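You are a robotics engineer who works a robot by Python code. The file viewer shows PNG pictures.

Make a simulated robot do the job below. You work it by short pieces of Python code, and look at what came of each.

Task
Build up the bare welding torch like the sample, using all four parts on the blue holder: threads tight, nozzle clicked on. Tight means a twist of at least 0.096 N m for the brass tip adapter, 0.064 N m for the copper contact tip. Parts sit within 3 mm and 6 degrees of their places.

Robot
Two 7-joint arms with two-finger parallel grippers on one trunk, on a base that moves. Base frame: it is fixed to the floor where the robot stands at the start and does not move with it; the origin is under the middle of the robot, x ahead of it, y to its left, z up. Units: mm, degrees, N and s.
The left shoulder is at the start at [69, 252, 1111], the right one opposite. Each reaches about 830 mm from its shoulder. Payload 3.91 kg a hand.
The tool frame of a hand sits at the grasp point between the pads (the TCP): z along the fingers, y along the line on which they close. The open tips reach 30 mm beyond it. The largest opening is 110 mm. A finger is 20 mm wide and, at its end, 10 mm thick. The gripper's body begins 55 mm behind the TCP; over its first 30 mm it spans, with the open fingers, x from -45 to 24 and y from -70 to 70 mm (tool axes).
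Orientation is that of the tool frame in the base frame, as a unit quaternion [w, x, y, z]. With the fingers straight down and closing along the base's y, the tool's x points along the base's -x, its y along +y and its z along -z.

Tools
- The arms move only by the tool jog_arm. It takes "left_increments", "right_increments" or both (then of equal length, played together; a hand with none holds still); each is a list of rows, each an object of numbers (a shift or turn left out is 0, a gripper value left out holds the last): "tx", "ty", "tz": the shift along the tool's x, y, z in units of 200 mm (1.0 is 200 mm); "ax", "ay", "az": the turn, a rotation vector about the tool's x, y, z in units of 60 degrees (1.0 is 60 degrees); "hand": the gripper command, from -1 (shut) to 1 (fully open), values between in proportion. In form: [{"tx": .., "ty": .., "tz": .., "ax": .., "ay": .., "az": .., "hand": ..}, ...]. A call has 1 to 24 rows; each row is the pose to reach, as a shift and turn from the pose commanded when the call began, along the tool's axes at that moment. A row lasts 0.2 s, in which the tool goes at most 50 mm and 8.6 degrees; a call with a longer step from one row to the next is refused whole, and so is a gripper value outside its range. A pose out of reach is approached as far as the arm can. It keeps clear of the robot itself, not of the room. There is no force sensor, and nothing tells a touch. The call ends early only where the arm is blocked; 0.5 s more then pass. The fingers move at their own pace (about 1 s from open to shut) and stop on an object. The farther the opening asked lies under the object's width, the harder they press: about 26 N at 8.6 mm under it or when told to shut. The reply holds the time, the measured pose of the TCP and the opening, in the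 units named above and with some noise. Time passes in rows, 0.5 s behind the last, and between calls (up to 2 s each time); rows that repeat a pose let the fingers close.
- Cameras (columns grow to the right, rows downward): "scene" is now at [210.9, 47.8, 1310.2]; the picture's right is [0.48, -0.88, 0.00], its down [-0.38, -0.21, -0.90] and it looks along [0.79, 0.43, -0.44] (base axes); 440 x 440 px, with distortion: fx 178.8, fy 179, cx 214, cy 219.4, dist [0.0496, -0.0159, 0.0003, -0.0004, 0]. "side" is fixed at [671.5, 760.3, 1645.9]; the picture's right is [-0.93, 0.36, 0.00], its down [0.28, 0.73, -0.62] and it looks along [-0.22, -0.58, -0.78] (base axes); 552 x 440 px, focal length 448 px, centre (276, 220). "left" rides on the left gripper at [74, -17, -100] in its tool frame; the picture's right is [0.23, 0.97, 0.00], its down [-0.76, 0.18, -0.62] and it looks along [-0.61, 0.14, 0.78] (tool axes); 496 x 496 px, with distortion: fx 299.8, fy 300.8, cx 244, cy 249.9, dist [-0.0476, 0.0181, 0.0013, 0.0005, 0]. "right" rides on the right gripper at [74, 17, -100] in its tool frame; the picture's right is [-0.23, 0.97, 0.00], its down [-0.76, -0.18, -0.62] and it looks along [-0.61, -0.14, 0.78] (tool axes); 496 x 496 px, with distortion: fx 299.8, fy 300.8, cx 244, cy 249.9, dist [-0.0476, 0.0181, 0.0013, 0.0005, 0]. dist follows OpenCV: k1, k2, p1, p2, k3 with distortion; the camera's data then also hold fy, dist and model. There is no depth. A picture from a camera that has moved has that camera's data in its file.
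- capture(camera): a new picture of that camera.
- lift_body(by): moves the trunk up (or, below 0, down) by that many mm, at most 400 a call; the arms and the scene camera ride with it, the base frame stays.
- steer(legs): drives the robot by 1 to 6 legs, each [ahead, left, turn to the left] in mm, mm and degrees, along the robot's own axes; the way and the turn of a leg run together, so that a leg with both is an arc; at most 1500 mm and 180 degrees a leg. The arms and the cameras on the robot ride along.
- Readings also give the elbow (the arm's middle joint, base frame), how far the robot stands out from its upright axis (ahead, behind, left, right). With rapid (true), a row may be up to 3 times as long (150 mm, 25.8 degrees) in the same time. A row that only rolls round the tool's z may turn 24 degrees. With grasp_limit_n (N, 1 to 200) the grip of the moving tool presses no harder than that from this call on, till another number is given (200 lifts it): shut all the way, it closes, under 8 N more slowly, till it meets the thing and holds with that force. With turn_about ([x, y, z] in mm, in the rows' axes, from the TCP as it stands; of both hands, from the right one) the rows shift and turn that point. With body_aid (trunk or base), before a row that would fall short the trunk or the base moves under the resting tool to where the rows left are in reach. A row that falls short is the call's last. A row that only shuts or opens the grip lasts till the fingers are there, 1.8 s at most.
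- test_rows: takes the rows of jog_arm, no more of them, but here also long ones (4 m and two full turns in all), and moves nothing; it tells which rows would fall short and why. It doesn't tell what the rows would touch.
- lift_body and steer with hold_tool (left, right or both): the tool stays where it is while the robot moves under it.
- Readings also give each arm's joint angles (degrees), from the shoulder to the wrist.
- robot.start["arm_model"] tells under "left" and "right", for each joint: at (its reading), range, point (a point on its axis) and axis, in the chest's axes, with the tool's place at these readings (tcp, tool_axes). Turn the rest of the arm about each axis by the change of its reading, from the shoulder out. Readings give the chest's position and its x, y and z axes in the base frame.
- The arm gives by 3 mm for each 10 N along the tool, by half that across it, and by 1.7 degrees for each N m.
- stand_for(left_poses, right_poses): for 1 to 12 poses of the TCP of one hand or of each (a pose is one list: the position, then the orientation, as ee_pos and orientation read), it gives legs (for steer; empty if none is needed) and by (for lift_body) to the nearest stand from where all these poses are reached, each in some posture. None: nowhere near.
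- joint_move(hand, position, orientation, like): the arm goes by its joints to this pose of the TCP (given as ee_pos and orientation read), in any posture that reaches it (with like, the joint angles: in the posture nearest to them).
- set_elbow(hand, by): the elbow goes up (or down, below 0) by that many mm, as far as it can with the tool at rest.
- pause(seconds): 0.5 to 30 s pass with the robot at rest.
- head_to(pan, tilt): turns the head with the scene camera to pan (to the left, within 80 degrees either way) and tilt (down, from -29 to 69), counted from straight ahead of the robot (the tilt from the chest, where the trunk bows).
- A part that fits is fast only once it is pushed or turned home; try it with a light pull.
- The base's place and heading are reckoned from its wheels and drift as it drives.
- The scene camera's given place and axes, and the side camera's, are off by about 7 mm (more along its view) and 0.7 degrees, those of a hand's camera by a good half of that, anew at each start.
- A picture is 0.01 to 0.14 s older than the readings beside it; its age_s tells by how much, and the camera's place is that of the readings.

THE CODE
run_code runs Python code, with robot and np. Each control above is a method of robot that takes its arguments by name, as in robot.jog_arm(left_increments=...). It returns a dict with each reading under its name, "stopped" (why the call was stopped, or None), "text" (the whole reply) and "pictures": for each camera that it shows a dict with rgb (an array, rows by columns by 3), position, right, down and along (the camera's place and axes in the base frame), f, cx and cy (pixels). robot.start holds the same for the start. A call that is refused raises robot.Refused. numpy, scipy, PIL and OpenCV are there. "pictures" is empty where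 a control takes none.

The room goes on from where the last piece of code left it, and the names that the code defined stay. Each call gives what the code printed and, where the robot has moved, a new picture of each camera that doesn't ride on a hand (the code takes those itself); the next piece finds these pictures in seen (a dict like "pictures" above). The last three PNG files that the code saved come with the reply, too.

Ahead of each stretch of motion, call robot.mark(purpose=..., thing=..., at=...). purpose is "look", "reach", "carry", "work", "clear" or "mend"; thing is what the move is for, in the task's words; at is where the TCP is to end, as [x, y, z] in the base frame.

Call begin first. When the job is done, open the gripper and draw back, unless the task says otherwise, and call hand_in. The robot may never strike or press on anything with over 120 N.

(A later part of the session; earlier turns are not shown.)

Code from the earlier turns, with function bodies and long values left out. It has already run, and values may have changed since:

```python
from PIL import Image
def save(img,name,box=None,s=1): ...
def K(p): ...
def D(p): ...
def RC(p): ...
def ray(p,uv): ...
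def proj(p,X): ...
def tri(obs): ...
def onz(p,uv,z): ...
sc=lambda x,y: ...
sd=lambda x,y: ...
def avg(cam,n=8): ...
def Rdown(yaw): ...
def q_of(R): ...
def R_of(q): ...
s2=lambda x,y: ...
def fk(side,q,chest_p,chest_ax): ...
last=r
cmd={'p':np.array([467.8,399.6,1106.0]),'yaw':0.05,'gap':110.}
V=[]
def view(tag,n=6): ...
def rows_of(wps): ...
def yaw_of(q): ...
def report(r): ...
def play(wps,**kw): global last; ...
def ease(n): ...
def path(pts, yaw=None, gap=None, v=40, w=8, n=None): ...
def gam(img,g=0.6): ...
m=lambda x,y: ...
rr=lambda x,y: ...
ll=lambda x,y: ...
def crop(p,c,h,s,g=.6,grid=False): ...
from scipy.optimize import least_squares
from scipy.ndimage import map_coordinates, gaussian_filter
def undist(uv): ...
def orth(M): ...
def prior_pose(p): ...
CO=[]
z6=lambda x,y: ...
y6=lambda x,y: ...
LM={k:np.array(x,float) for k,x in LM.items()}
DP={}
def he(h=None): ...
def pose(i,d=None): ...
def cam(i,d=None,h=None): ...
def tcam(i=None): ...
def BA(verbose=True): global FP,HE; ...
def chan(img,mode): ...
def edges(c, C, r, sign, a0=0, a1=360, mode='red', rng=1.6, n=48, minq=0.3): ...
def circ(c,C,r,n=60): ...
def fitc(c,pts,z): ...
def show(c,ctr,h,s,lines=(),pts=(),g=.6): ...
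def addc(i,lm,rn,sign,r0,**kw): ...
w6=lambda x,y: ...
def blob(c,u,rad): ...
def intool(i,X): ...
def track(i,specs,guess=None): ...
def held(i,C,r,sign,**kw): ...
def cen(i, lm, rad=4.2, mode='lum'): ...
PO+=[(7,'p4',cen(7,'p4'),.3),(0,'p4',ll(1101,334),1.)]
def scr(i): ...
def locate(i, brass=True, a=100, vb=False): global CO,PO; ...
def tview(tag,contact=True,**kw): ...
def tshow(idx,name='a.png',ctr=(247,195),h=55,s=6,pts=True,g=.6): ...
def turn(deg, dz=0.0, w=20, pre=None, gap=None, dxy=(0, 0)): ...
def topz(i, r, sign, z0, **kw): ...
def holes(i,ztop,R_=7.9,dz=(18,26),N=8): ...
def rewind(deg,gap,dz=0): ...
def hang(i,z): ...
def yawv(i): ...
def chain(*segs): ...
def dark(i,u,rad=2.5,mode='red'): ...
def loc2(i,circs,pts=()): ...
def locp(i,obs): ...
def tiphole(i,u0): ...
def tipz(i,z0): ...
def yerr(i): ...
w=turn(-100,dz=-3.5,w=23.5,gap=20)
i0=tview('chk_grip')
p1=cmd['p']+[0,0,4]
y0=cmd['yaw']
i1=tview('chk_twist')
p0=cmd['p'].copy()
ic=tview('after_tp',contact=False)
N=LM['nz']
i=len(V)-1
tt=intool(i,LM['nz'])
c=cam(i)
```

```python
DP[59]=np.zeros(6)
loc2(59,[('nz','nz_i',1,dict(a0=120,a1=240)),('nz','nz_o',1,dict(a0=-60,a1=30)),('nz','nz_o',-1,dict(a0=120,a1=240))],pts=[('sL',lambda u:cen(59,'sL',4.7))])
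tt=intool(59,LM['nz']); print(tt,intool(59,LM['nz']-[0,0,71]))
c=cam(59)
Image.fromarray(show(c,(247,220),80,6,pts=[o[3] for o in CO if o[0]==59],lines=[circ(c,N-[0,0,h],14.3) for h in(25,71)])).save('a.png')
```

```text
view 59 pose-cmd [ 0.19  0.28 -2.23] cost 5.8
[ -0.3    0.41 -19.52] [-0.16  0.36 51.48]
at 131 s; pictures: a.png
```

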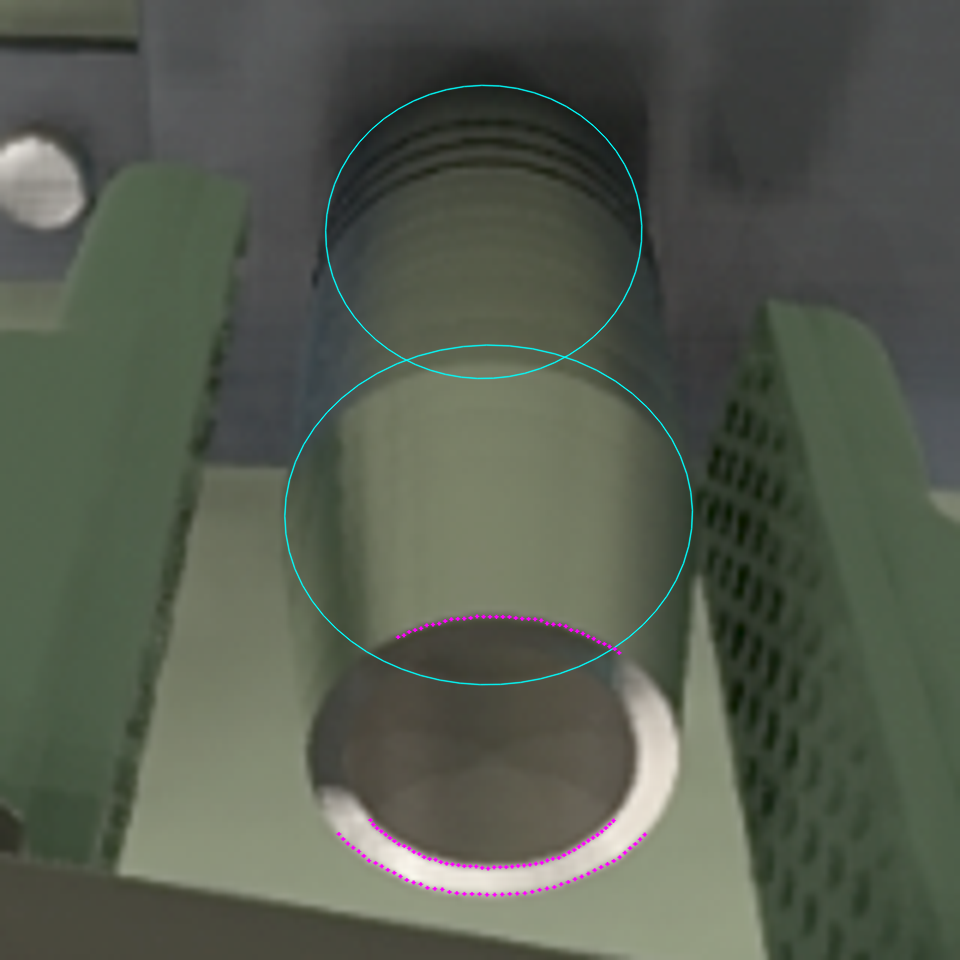

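```python
play([(cmd['p'],cmd['yaw'],0)])
view('grip_nz'); ig=len(V)-1
def nzhand(i,z=-19.5):
    T=tcam(i); out=[]
    e=edges(T,[0,0,z],8.62,1,a0=130,a1=230,rng=2.5); x=np.array([onz(T,u,z) for u in e])[:,:2]
    s=least_squares(lambda c:np.linalg.norm(x-c,axis=1)-8.62,[0,0],loss='soft_l1',f_scale=.1); return s.x
print(nzhand(59),nzhand(ig))
robot.mark(purpose='carry',thing='nozzle',at=[639.2,462.1,1010])
if 25<last['left_finger_gap']<30:
    p0=cmd['p'].copy()
    w=chain(lambda:[(p0+[0,0,h],cmd['yaw'],None) for h in(4,14,32)],
        lambda:path([p0+[0,0,140],[640,385,1102],[638.4,462.1,1102],[638.4,462.1,1086]],yaw=-185,v=42)[1:])
    play(w)
    i=tview('hover_nz',contact=False); print(nzhand(i))
    T=tcam(i); Image.fromarray(np.hstack([show(cam(ig),(247,190),100,4),show(T,(247,190),100,4,lines=[circ(T,[0,0,51.4],14.3)],pts=[o[3] for o in CO if o[0]==i])])).save('a.png')
```

```text
t 131.2 stopped None | ee [645.4, 304.6, 886.4] cmd [643.9 305.9 889. ] yaw 177.7/-182.0 tilt [-0.11  0.  ] gap 28.1 j [-48.9, 123.5, 68.4, 107.4, 93.2, -77.2, -132.8]
[-0.31  0.43] [-0.41 -0.09]
t 133.9 stopped None | ee [639.5, 461.9, 1084.3] cmd [ 638.4  462.1 1086. ] yaw 174.8/-185.0 tilt [-0.34  0.13] gap 28.1 j [-28.9, 112.5, 75.8, 89.9, 102.2, -106.0, -162.5]
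view 61 hover_nz torch in tool [  1.05   0.37 115.21] on-axis depth 119.28 pose-cmd [ 0.42  0.25 -0.8 ] cost 3.0
[-0.39 -0.16]
at 134 s; pictures: scene, side, a.png
```

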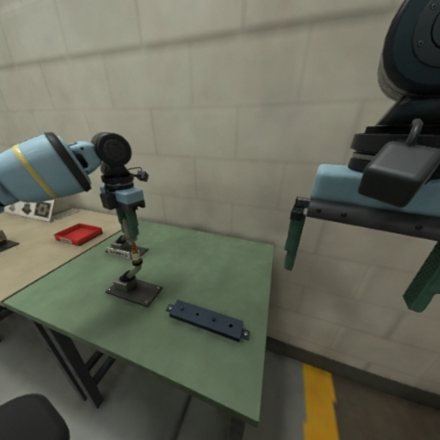

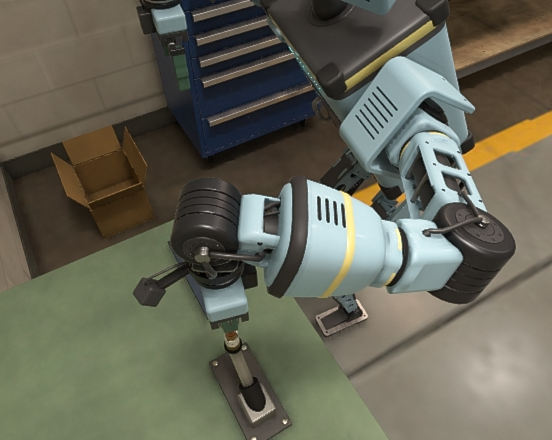

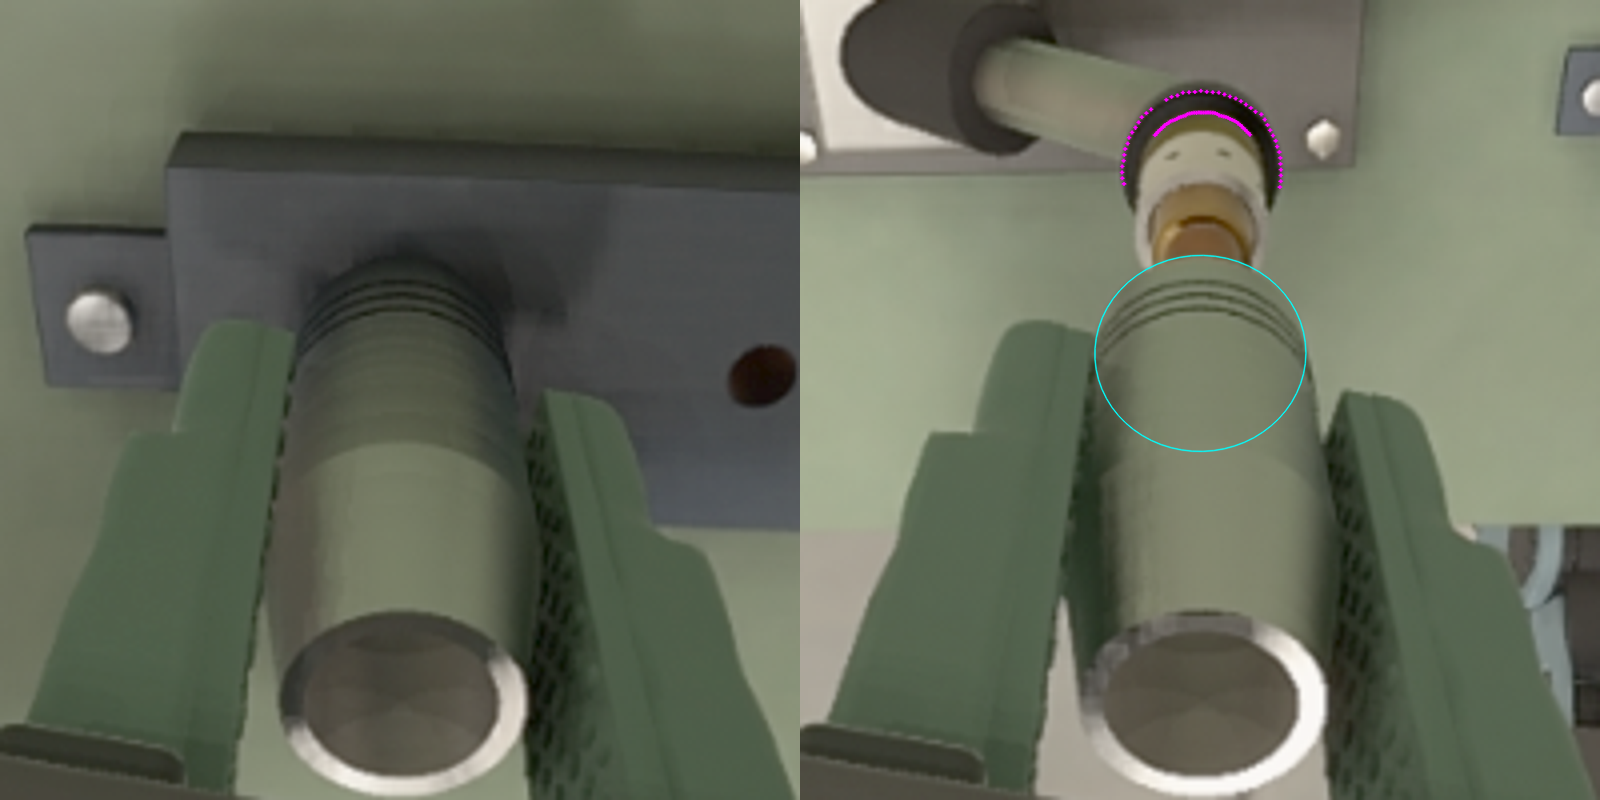

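```python
print(intool(i,LM['to']+[0,0,64]))
d=Rdown(cmd['yaw'])@np.array([.6,.4,0])
play(path([cmd['p']+d+[0,0,-5],cmd['p']+d+[0,0,-40]],v=10))
i=tview('mid_nz',contact=False,a=85); print(nzhand(i),intool(i,LM['to']+[0,0,20]))
T=tcam(i); Image.fromarray(show(T,(247,165),50,9,lines=[circ(T,[-.25,-.1,51.4],14.3)],pts=[o[3] for o in CO if o[0]==i])).save('a.png')
```

```text
[ 0.67  0.28 51.21]
t 135.6 stopped None | ee [641.4, 461.9, 1045.0] cmd [ 638.96  461.65 1046.  ] yaw 175.0/-185.0 tilt [-0.34  0.13] gap 28.1 j [-31.6, 110.8, 73.3, 92.9, 100.8, -100.7, -161.9]
view 62 mid_nz torch in tool [-0.89 -0.31 75.69] on-axis depth 73.64 pose-cmd [ 1.42 -0.01 -0.34] cost 1.6
[-0.38 -0.14] [-0.99 -0.32 55.69]
at 136 s; pictures: scene, side, a.png
```

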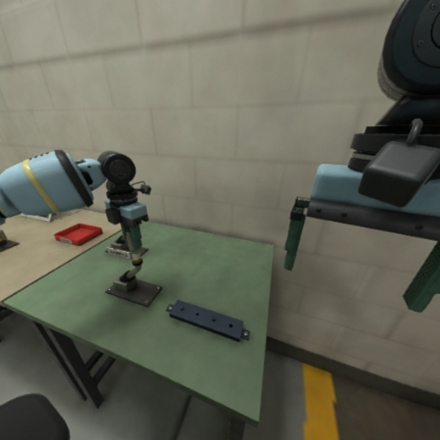

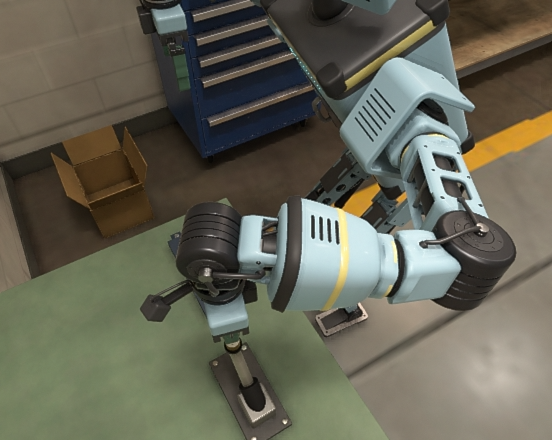

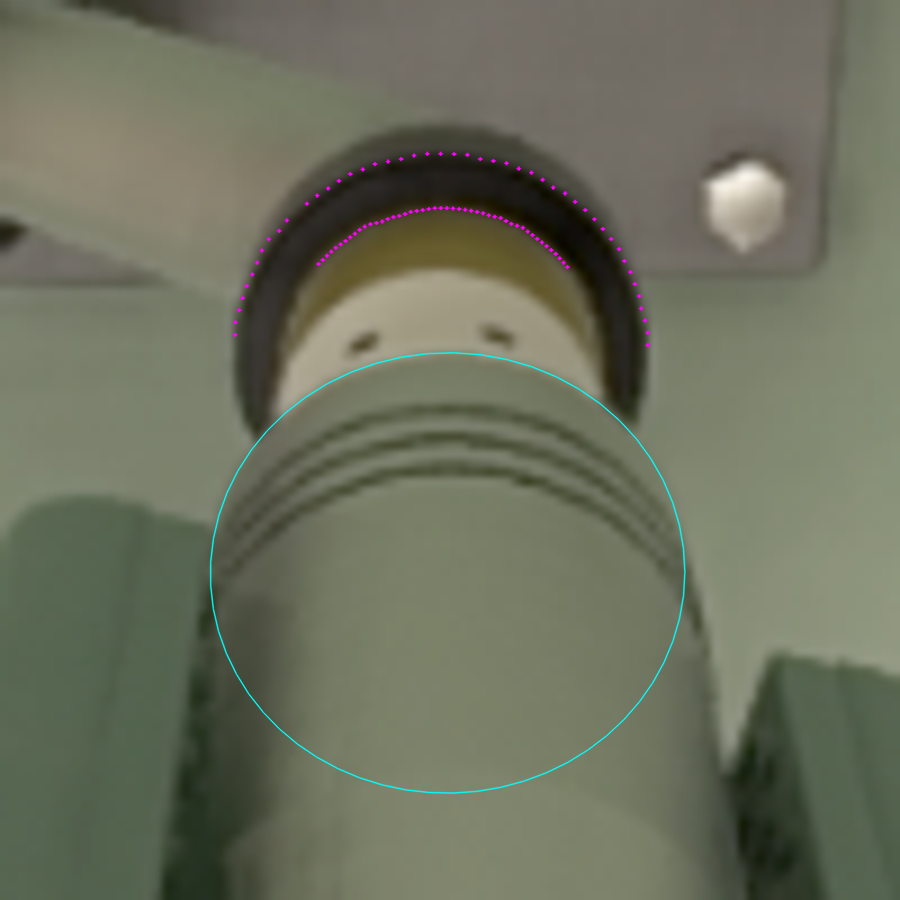

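```python
d=Rdown(cmd['yaw'])@np.array([-.55,-.15,0]); p0=cmd['p'].copy()
play([(p0+d+[0,0,-h],cmd['yaw'],None) for h in(1.5,4,7,10)])
i=tview('on_nz',contact=True,a=75); print(nzhand(i),intool(i,LM['to']+[0,0,20]))
tshow([62,i],ctr=(247,165),h=50,s=8)
```

```text
t 136.8 stopped None | ee [639.1, 460.8, 1033.6] cmd [ 638.43  461.85 1036.  ] yaw 175.0/-185.0 tilt [-0.34  0.13] gap 28.1 j [-32.2, 110.3, 72.7, 93.9, 100.4, -99.4, -161.5]
view 63 on_nz torch in tool [-0.   -1.35 65.42] on-axis depth 65.79 pose-cmd [ 0.98 -1.11 -0.6 ] cost 2.8
[-0.38 -0.15] [-0.11 -1.35 45.42]
at 137 s; pictures: scene, side, a.png
```

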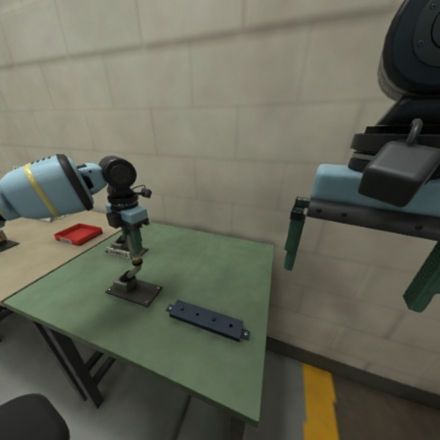

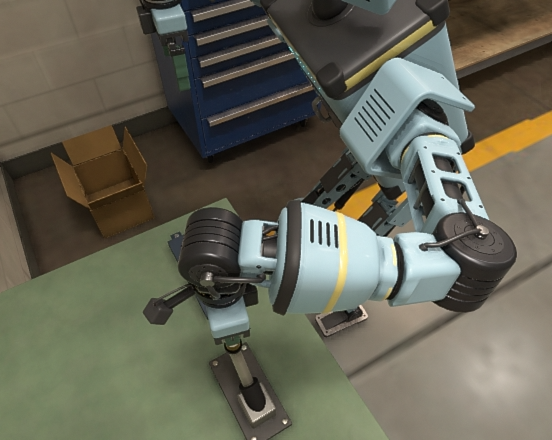

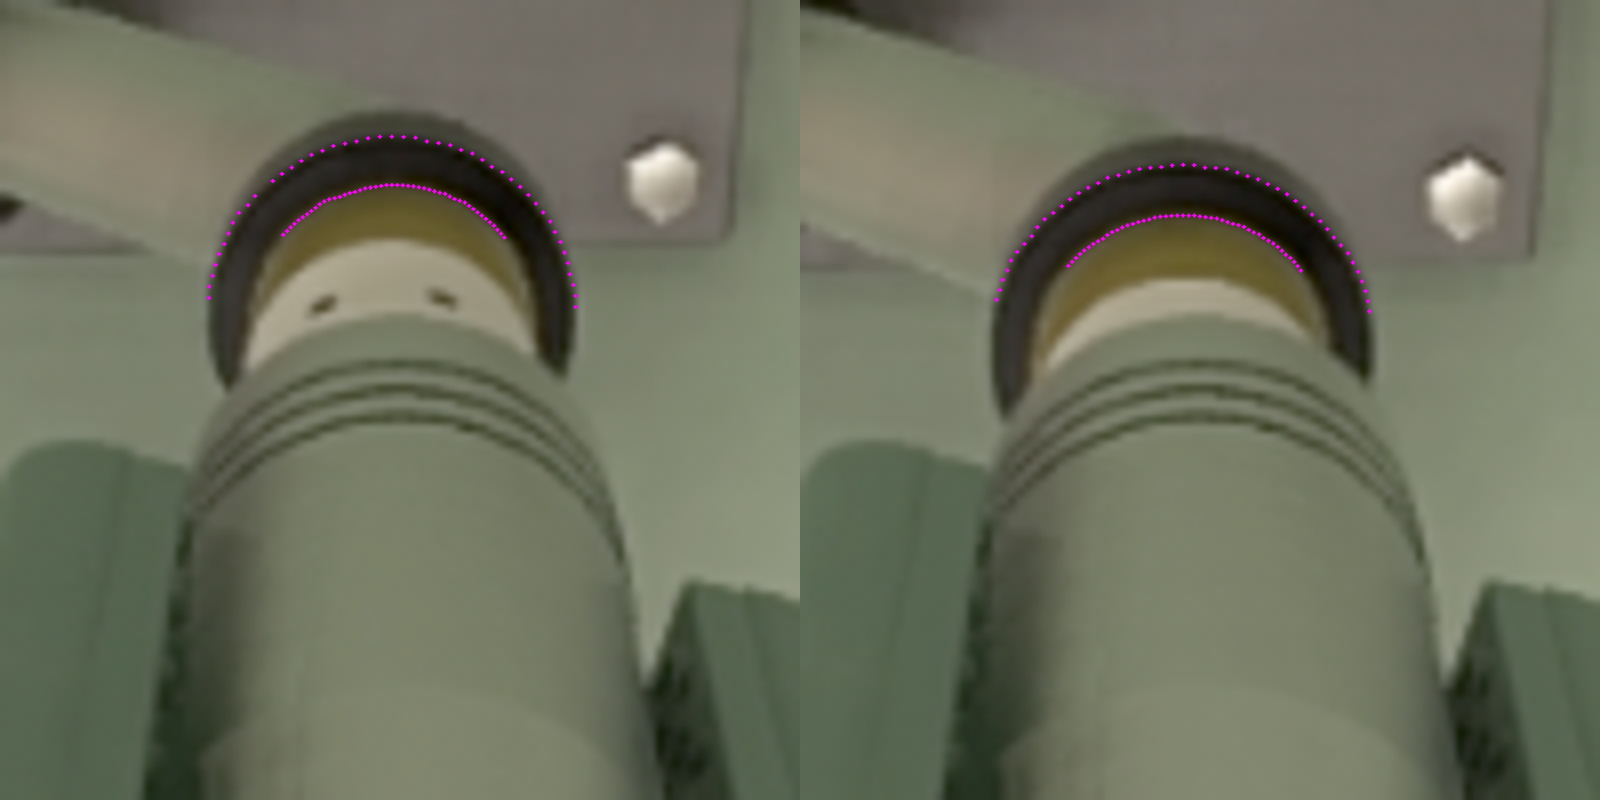

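```python
d=Rdown(cmd['yaw'])@np.array([0,-.9,0]); p0=cmd['p'].copy()
play([(p0+d+[0,0,-h],cmd['yaw'],None) for h in(2,6,10,13,16,18)])
i=tview('seat_nz',contact=True,a=60); print(nzhand(i))
tshow([63,i],ctr=(247,165),h=50,s=8)
```

```text
t 138.3 stopped None | ee [639.7, 460.8, 1017.4] cmd [ 638.51  462.74 1018.  ] yaw 175.0/-185.0 tilt [-0.22  0.12] gap 28.1 j [-33.4, 109.4, 71.5, 95.1, 99.6, -97.1, -161.4]
view 64 seat_nz torch in tool [ 0.25 -0.35 48.16] on-axis depth 49.03 pose-cmd [ 0.53 -1.07  0.14] cost 14.2
[-0.77 -0.02]
at 138 s; pictures: scene, side, a.png
```

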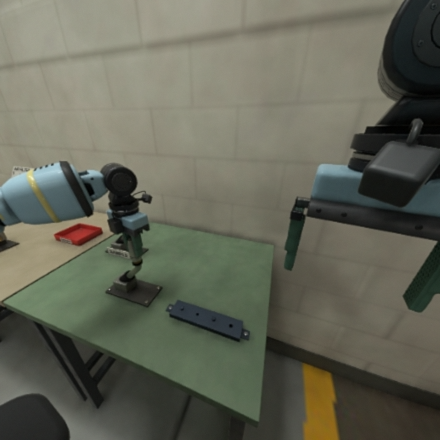

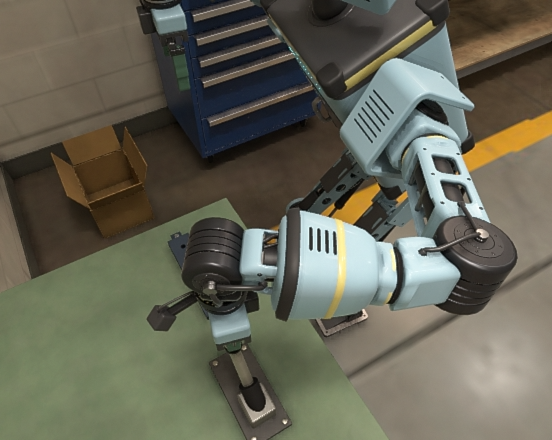

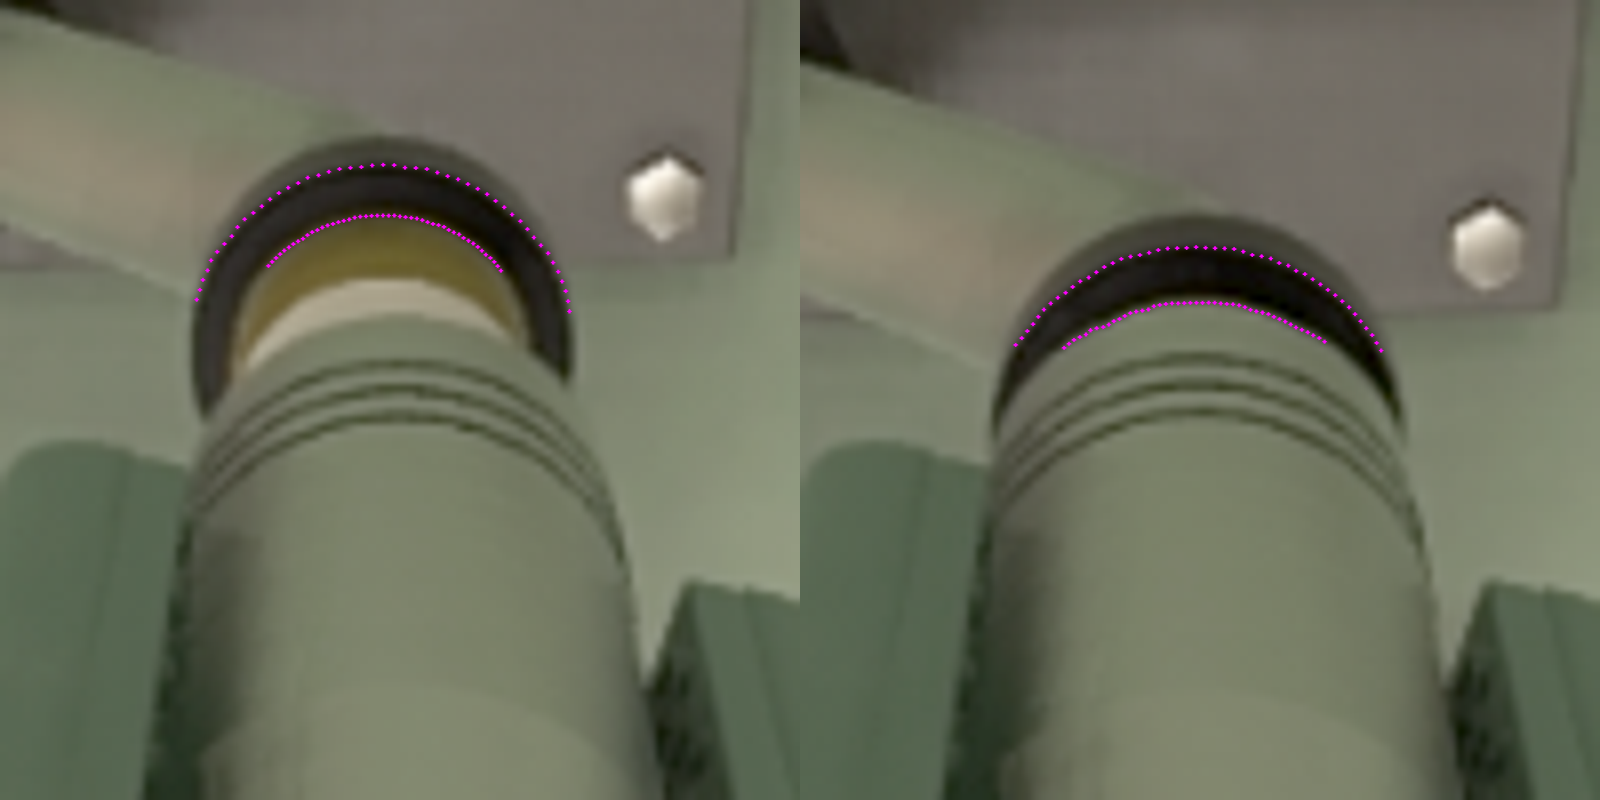

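```python
def nzgap(i):
    # pixel rows, on the picture's middle line, of the collar's edge, the nozzle's lower edge and its grooves
    I=chan(V[i]['rgb'],'lum'); ys=np.arange(135,185,.05); pr=np.mean([map_coordinates(I,[ys,0*ys+x],order=3) for x in(245.5,246.5,247.5,248.5)],0)
    g=np.gradient(gaussian_filter(pr,6)); k1=g.argmax(); lo=max(0,k1-220); k0=lo+g[lo:k1].argmin()
    return 'collar edge %.2f nozzle edge %.2f gap %.2f px'%(ys[k0],ys[k1],ys[k1]-ys[k0])
locate(64,brass=False,a=60); print(nzgap(64))
robot.mark(purpose='work',thing='nozzle',at=[638.5,462.9,1008])
p0=cmd['p'].copy(); d=Rdown(cmd['yaw'])@np.array([-.2,-.15,0])
play([(p0+d+[0,0,-h],cmd['yaw'],None) for h in(2,4.5,7)])
i=tview('push1',contact=True,a=50,brass=False); print(nzhand(i),nzgap(i))
tshow([64,i],ctr=(247,165),h=50,s=8,pts=False)
```

```text
view 64 seat_nz torch in tool [ 0.22 -0.34 48.03] on-axis depth 48.82 pose-cmd [ 0.57 -1.05  0.01] cost 1.8
collar edge 158.50 nozzle edge 163.55 gap 5.05 px
t 139.2 stopped None | ee [640.0, 462.3, 1015.0] cmd [ 638.32  462.91 1011.  ] yaw 174.8/-185.0 tilt [ 0.11 -0.01] gap 27.9 j [-33.6, 109.1, 71.2, 95.3, 99.3, -96.3, -161.6]
view 65 push1 torch in tool [ 0.17 -0.25 44.17] on-axis depth 44.66 pose-cmd [ 0.53 -1.04  3.14] cost 1.5
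[-0.79 -0.07] collar edge 143.60 nozzle edge 152.45 gap 8.85 px
at 139 s; pictures: scene, side, a.png
```

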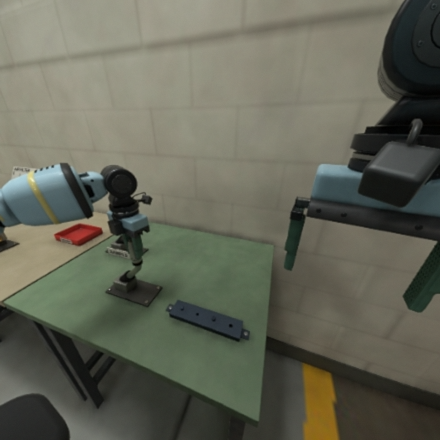

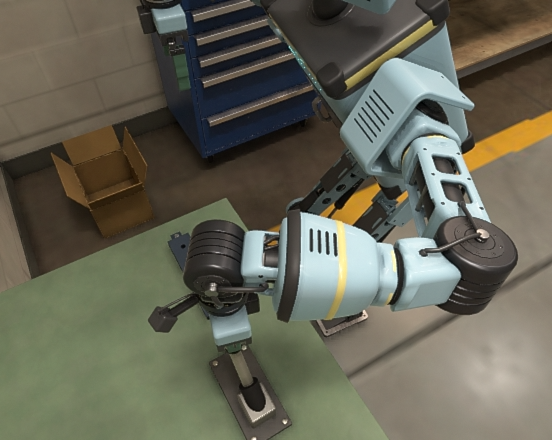

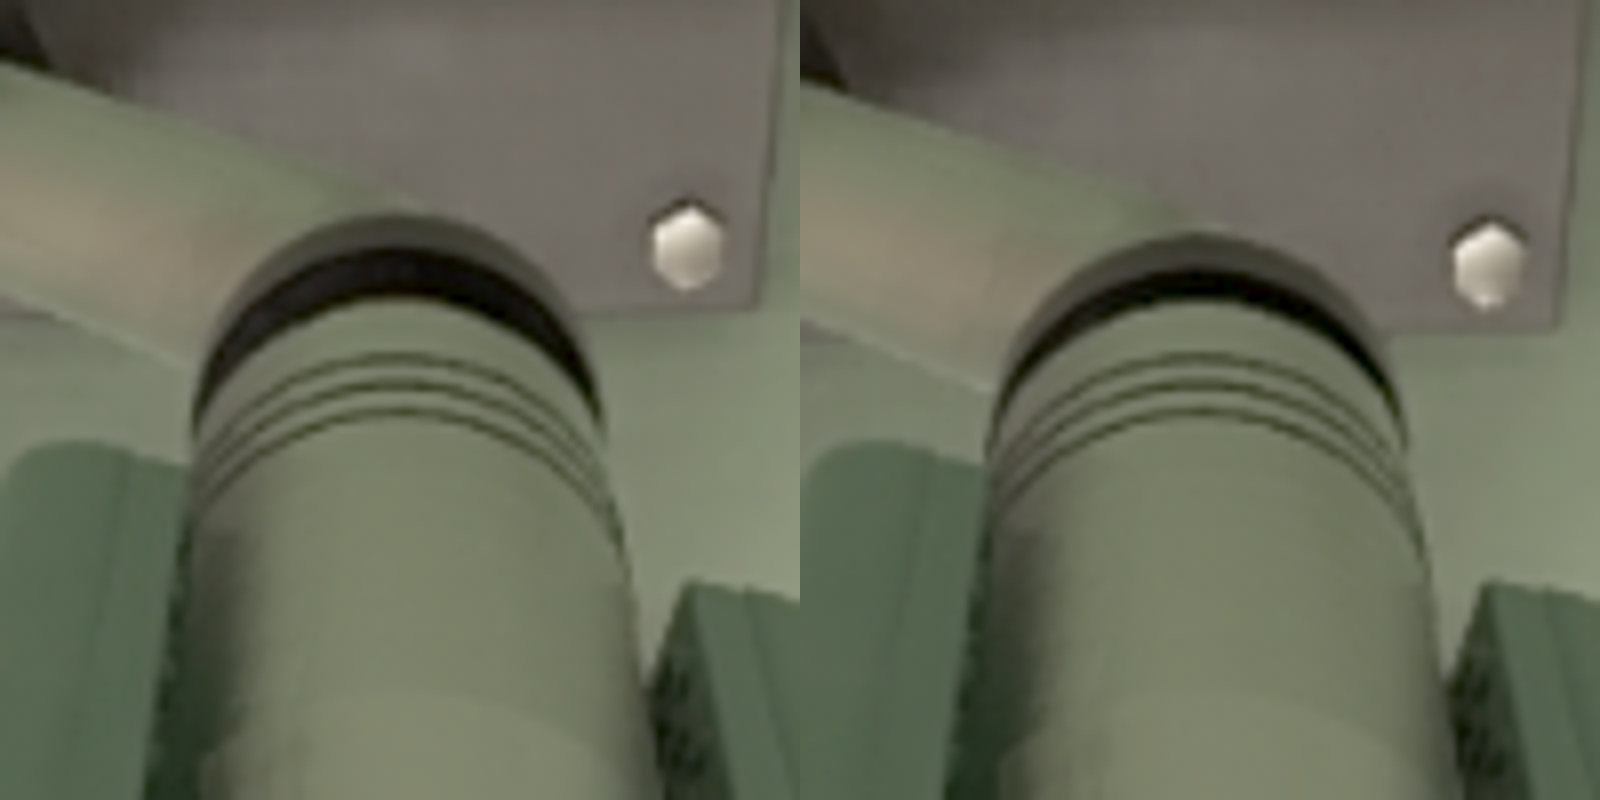

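```python
def nzgap(i):
    I=chan(V[i]['rgb'],'lum'); ys=np.arange(140,175,.05); pr=np.mean([map_coordinates(I,[ys,0*ys+x],order=3) for x in(245.5,246.5,247.5,248.5)],0)
    g=np.gradient(gaussian_filter(pr,6)); m_=(ys>149)&(ys<156); k1=np.where(m_,g,-1e9).argmax()
    return 'nozzle edge %.2f'%ys[k1], pr[100:400:20].round()
p0=cmd['p'].copy()
play([(p0+[0,0,-h],cmd['yaw'],None) for h in(2.5,5,7)])
i=tview('push2',contact=True,a=50,brass=False); print(nzhand(i),nzgap(i),nzgap(65))
tshow([65,i],ctr=(247,165),h=50,s=8,pts=False)
```

```text
t 140.0 stopped None | ee [639.5, 462.2, 1008.8] cmd [ 638.32  462.91 1004.  ] yaw 174.8/-185.0 tilt [ 0. -0.] gap 27.9 j [-34.8, 109.0, 72.2, 95.3, 99.0, -96.2, -161.6]
view 66 push2 torch in tool [ 0.25 -0.24 39.46] on-axis depth 40.15 pose-cmd [ 0.52 -0.97  5.44] cost 2.7
[-0.77 -0.1 ] ('nozzle edge 152.60', array([60., 61., 51., 25., 20., 20., 19., 16., 56., 69., 66., 65., 67., 68., 35.])) ('nozzle edge 152.45', array([19., 21., 23., 11.,  0.,  1., -0., 14., 63., 68., 66., 66., 68., 68., 33.]))
at 140 s; pictures: scene, side, a.png
```

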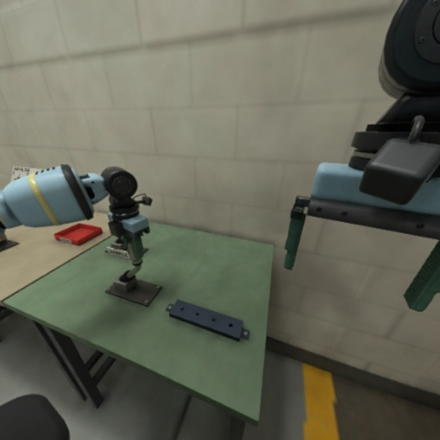

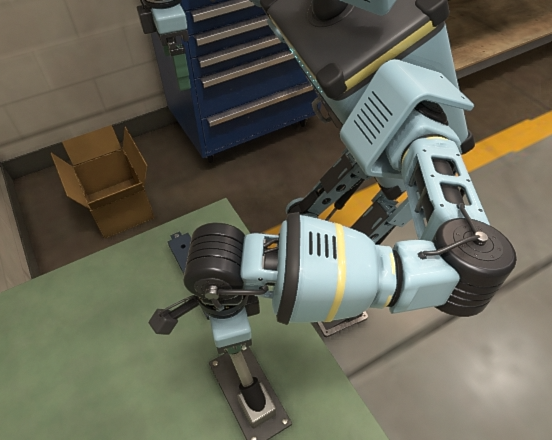

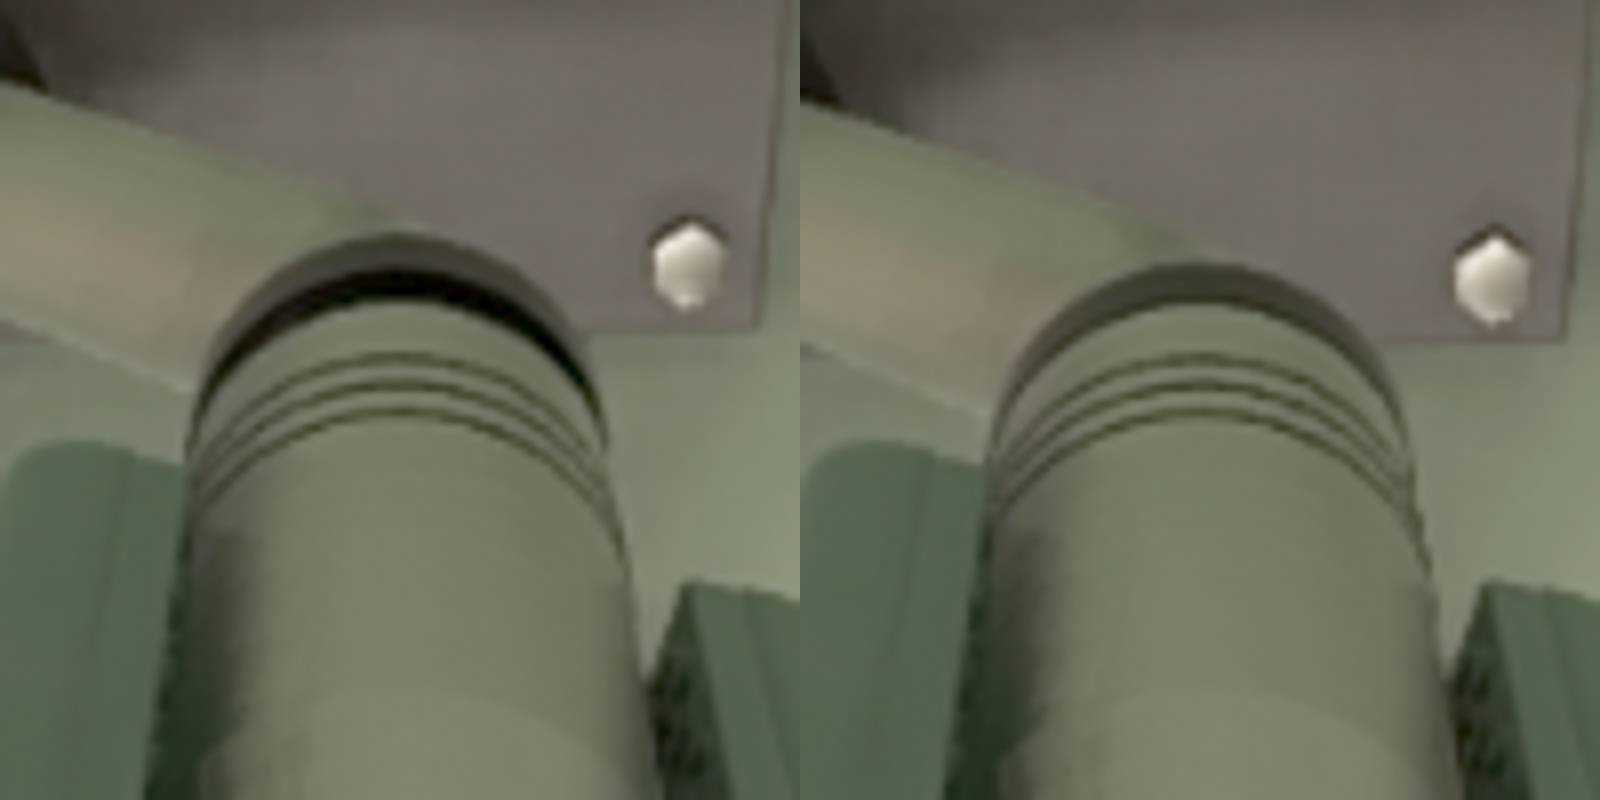

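```python
def colbot(i):
    I=chan(V[i]['rgb'],'lum'); ys=np.arange(138,152,.05); pr=np.mean([map_coordinates(I,[ys,0*ys+x],order=3) for x in(245.5,246.5,247.5,248.5)],0)
    return 'collar foot %.2f'%ys[np.gradient(gaussian_filter(pr,6)).argmin()]
print(colbot(66),nzgap(66)[0])
play(path([cmd['p']+[0,0,-3]],n=2))
view('push3'); i1=len(V)-1; print(colbot(i1),nzgap(i1)[0],nzhand(i1))
play(path([cmd['p']+[0,0,11.5]],v=4))
view('pull_nz'); i2=len(V)-1; print(colbot(i2),nzgap(i2)[0],nzhand(i2))
tshow([66,i1,i2],ctr=(247,165),h=40,s=7,pts=False)
```

```text
collar foot 147.45 nozzle edge 152.60
t 140.5 stopped None | ee [639.5, 462.1, 1008.7] cmd [ 638.32  462.91 1001.  ] yaw 174.7/-185.0 tilt [0.13 0.22] gap 27.9 j [-34.8, 109.1, 72.1, 95.4, 98.8, -96.1, -161.6]
collar foot 147.50 nozzle edge 152.70 [-0.75 -0.14]
t 141.6 stopped None | ee [639.8, 462.3, 1008.7] cmd [ 638.32  462.91 1012.5 ] yaw 174.8/-185.0 tilt [-0.35 -0.1 ] gap 27.9 j [-34.4, 109.1, 71.8, 95.4, 99.1, -96.4, -161.4]
collar foot 147.55 nozzle edge 153.20 [-0.73 -0.11]
at 142 s; pictures: scene, side, a.png
```

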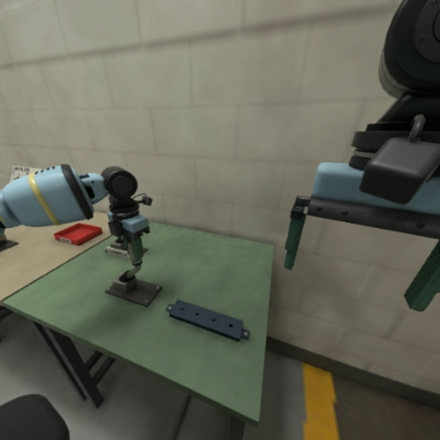

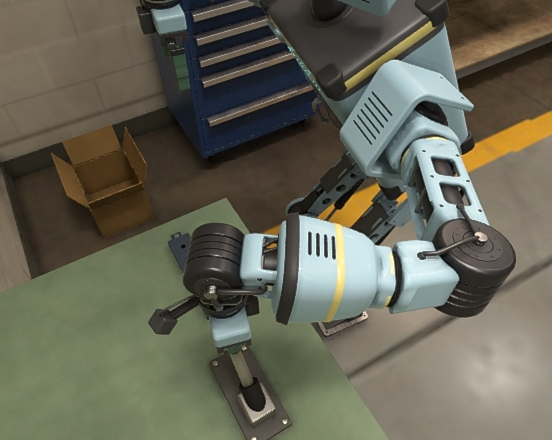

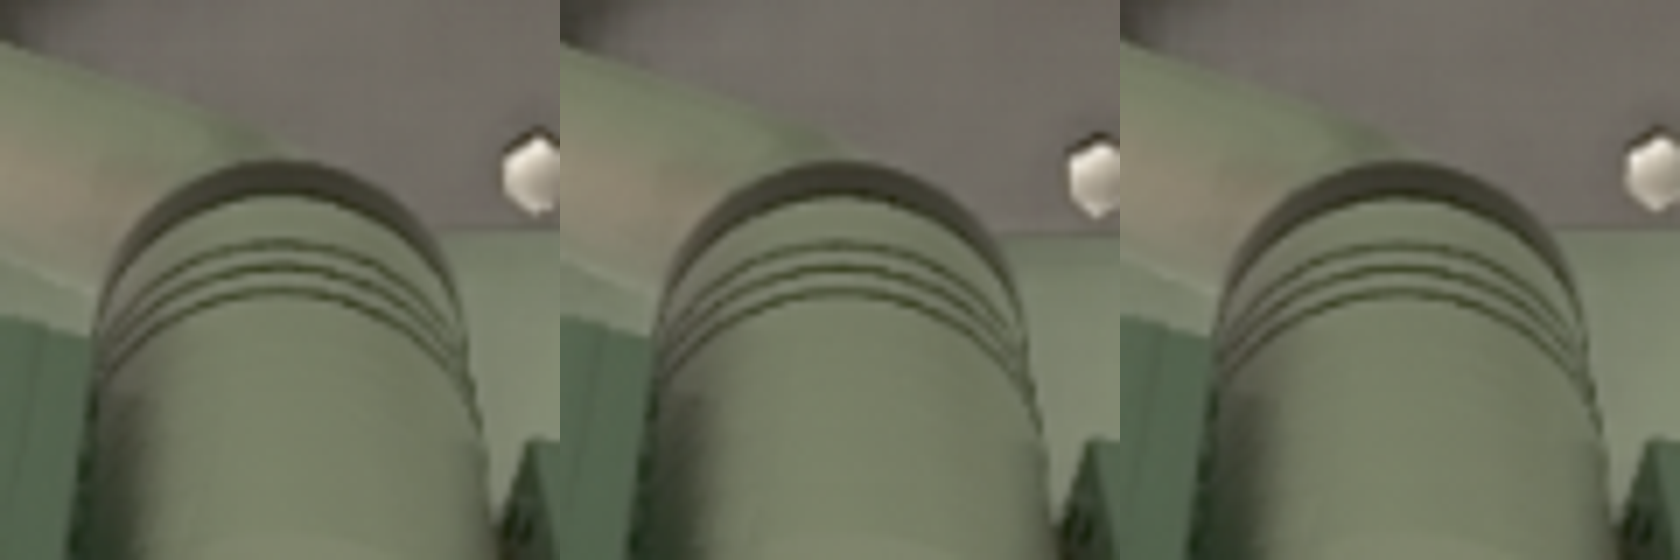

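```python
robot.mark(purpose='clear',thing='nozzle',at=[560,440,1110])
p0=cmd['p']+[0,0,-3.5]; y=cmd['yaw']
play([(p0,y,None),(p0,y,44),(p0+[0,0,10],y,52),(p0+[0,0,35],y,64),(p0+[0,0,60],y,76),(p0+[0,0,72],y,84)])
view('done1'); i=len(V)-1; scr(i); c=cam(i)
LM['nt']=np.r_[LM['to'][:2],1028.6]
obs=[(o[1],o[2]) for o in PO if o[0]==i]; locp(i,obs); c=cam(i)
print('nozzle top',topz(i,8.62,1,1028.6,rng=2.5))
Image.fromarray(show(c,(247,160),55,9,lines=[circ(c,LM['co'],14.83),circ(c,LM['nt'],11)],pts=[proj(c,np.r_[LM['to'][:2],1026.3])])).save('a.png')
save(gam(V[i]['rgb'],.75),'b.png',(0,0,496,340),3)
```

```text
t 143.6 stopped None | ee [638.7, 463.0, 1081.1] cmd [ 638.32  462.91 1081.  ] yaw 175.0/-185.0 tilt [ 0.22 -0.12] gap 84.3 j [-28.6, 112.0, 75.5, 90.5, 102.0, -105.2, -162.5]
pose-cmd [0.64 0.2  0.66]
nozzle top (array([ 639.13,  462.29, 1029.57]), np.float64(8.598225230954117))
at 144 s; pictures: scene, side, a.png, b.png
```

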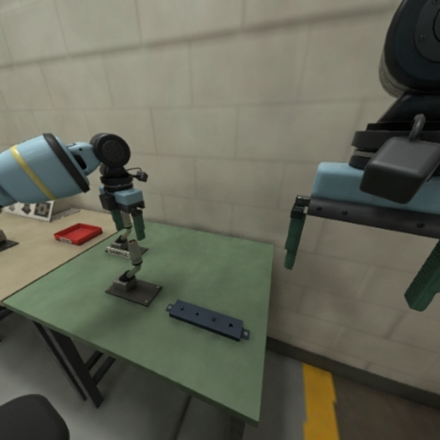

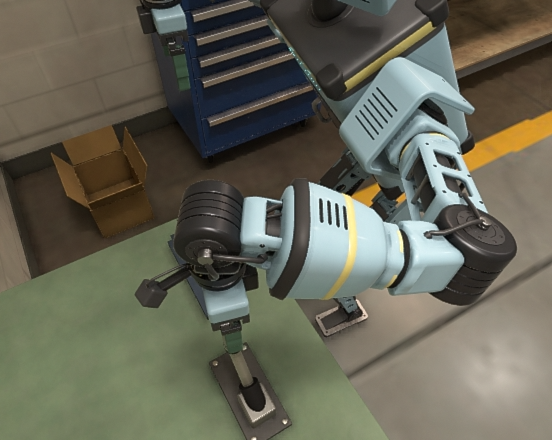

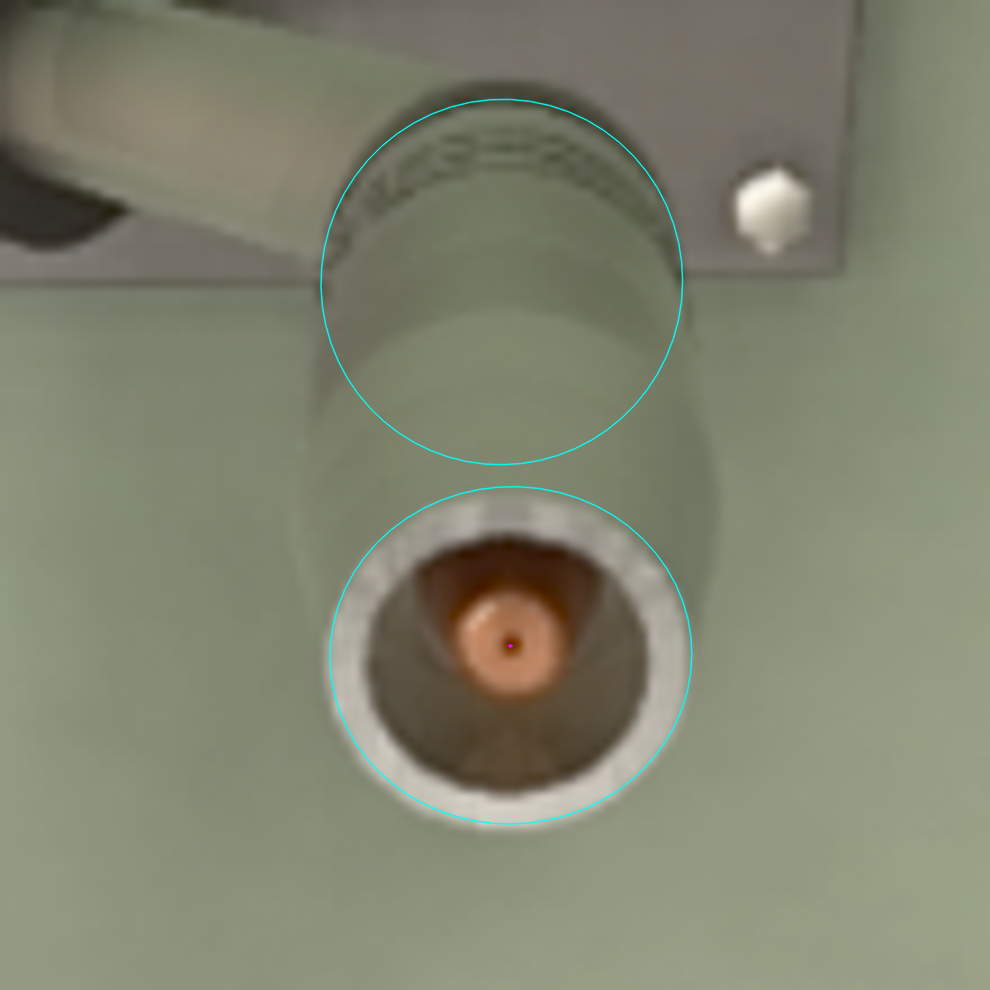

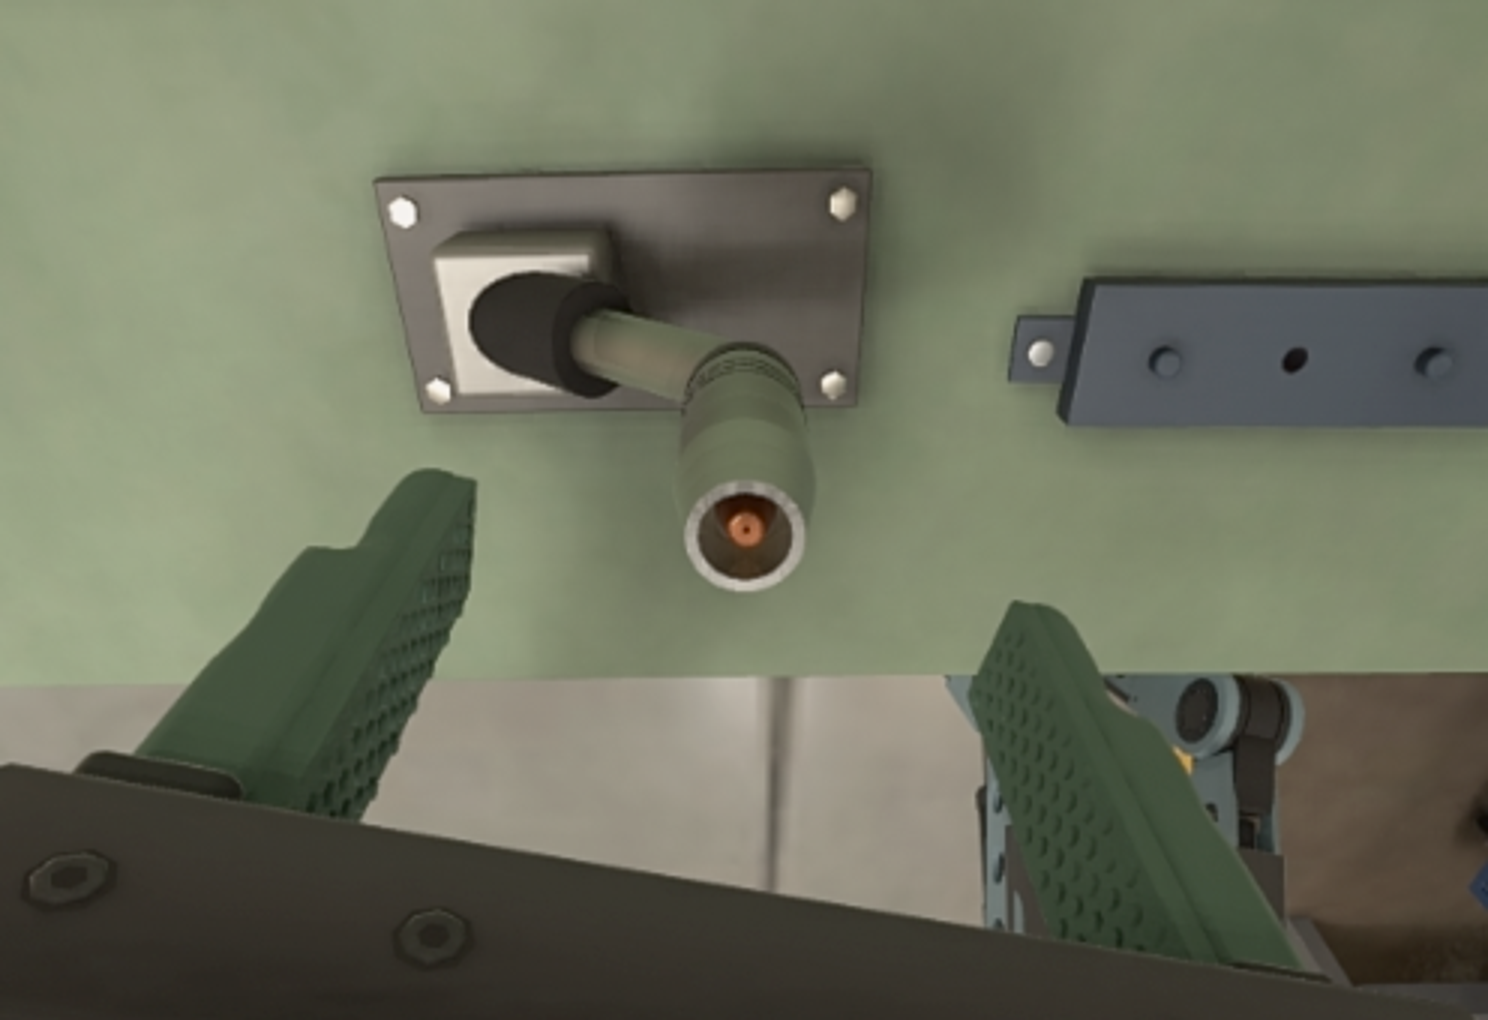

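```python
robot.mark(purpose='clear',thing='welding torch',at=[490,470,1105])
play(path([[600,465,1100],[490,470,1105]],gap=110,v=42))
SF=avg('scene',10); DF=avg('side',10)
save(gam(SF['rgb'],.8),'a.png',(95,195,260,345),7)
save(gam(DF['rgb'],.8),'b.png',(160,220,310,440),5)
```

```text
t 146.0 stopped None | ee [491.2, 470.7, 1104.7] cmd [ 490.  470. 1105.] yaw 175.0/-185.0 tilt [ 0.11 -0.01] gap 108.3 j [43.7, 94.0, 17.0, 116.0, 108.8, -116.1, -154.5]
at 146 s; pictures: scene, side, a.png, b.png
```

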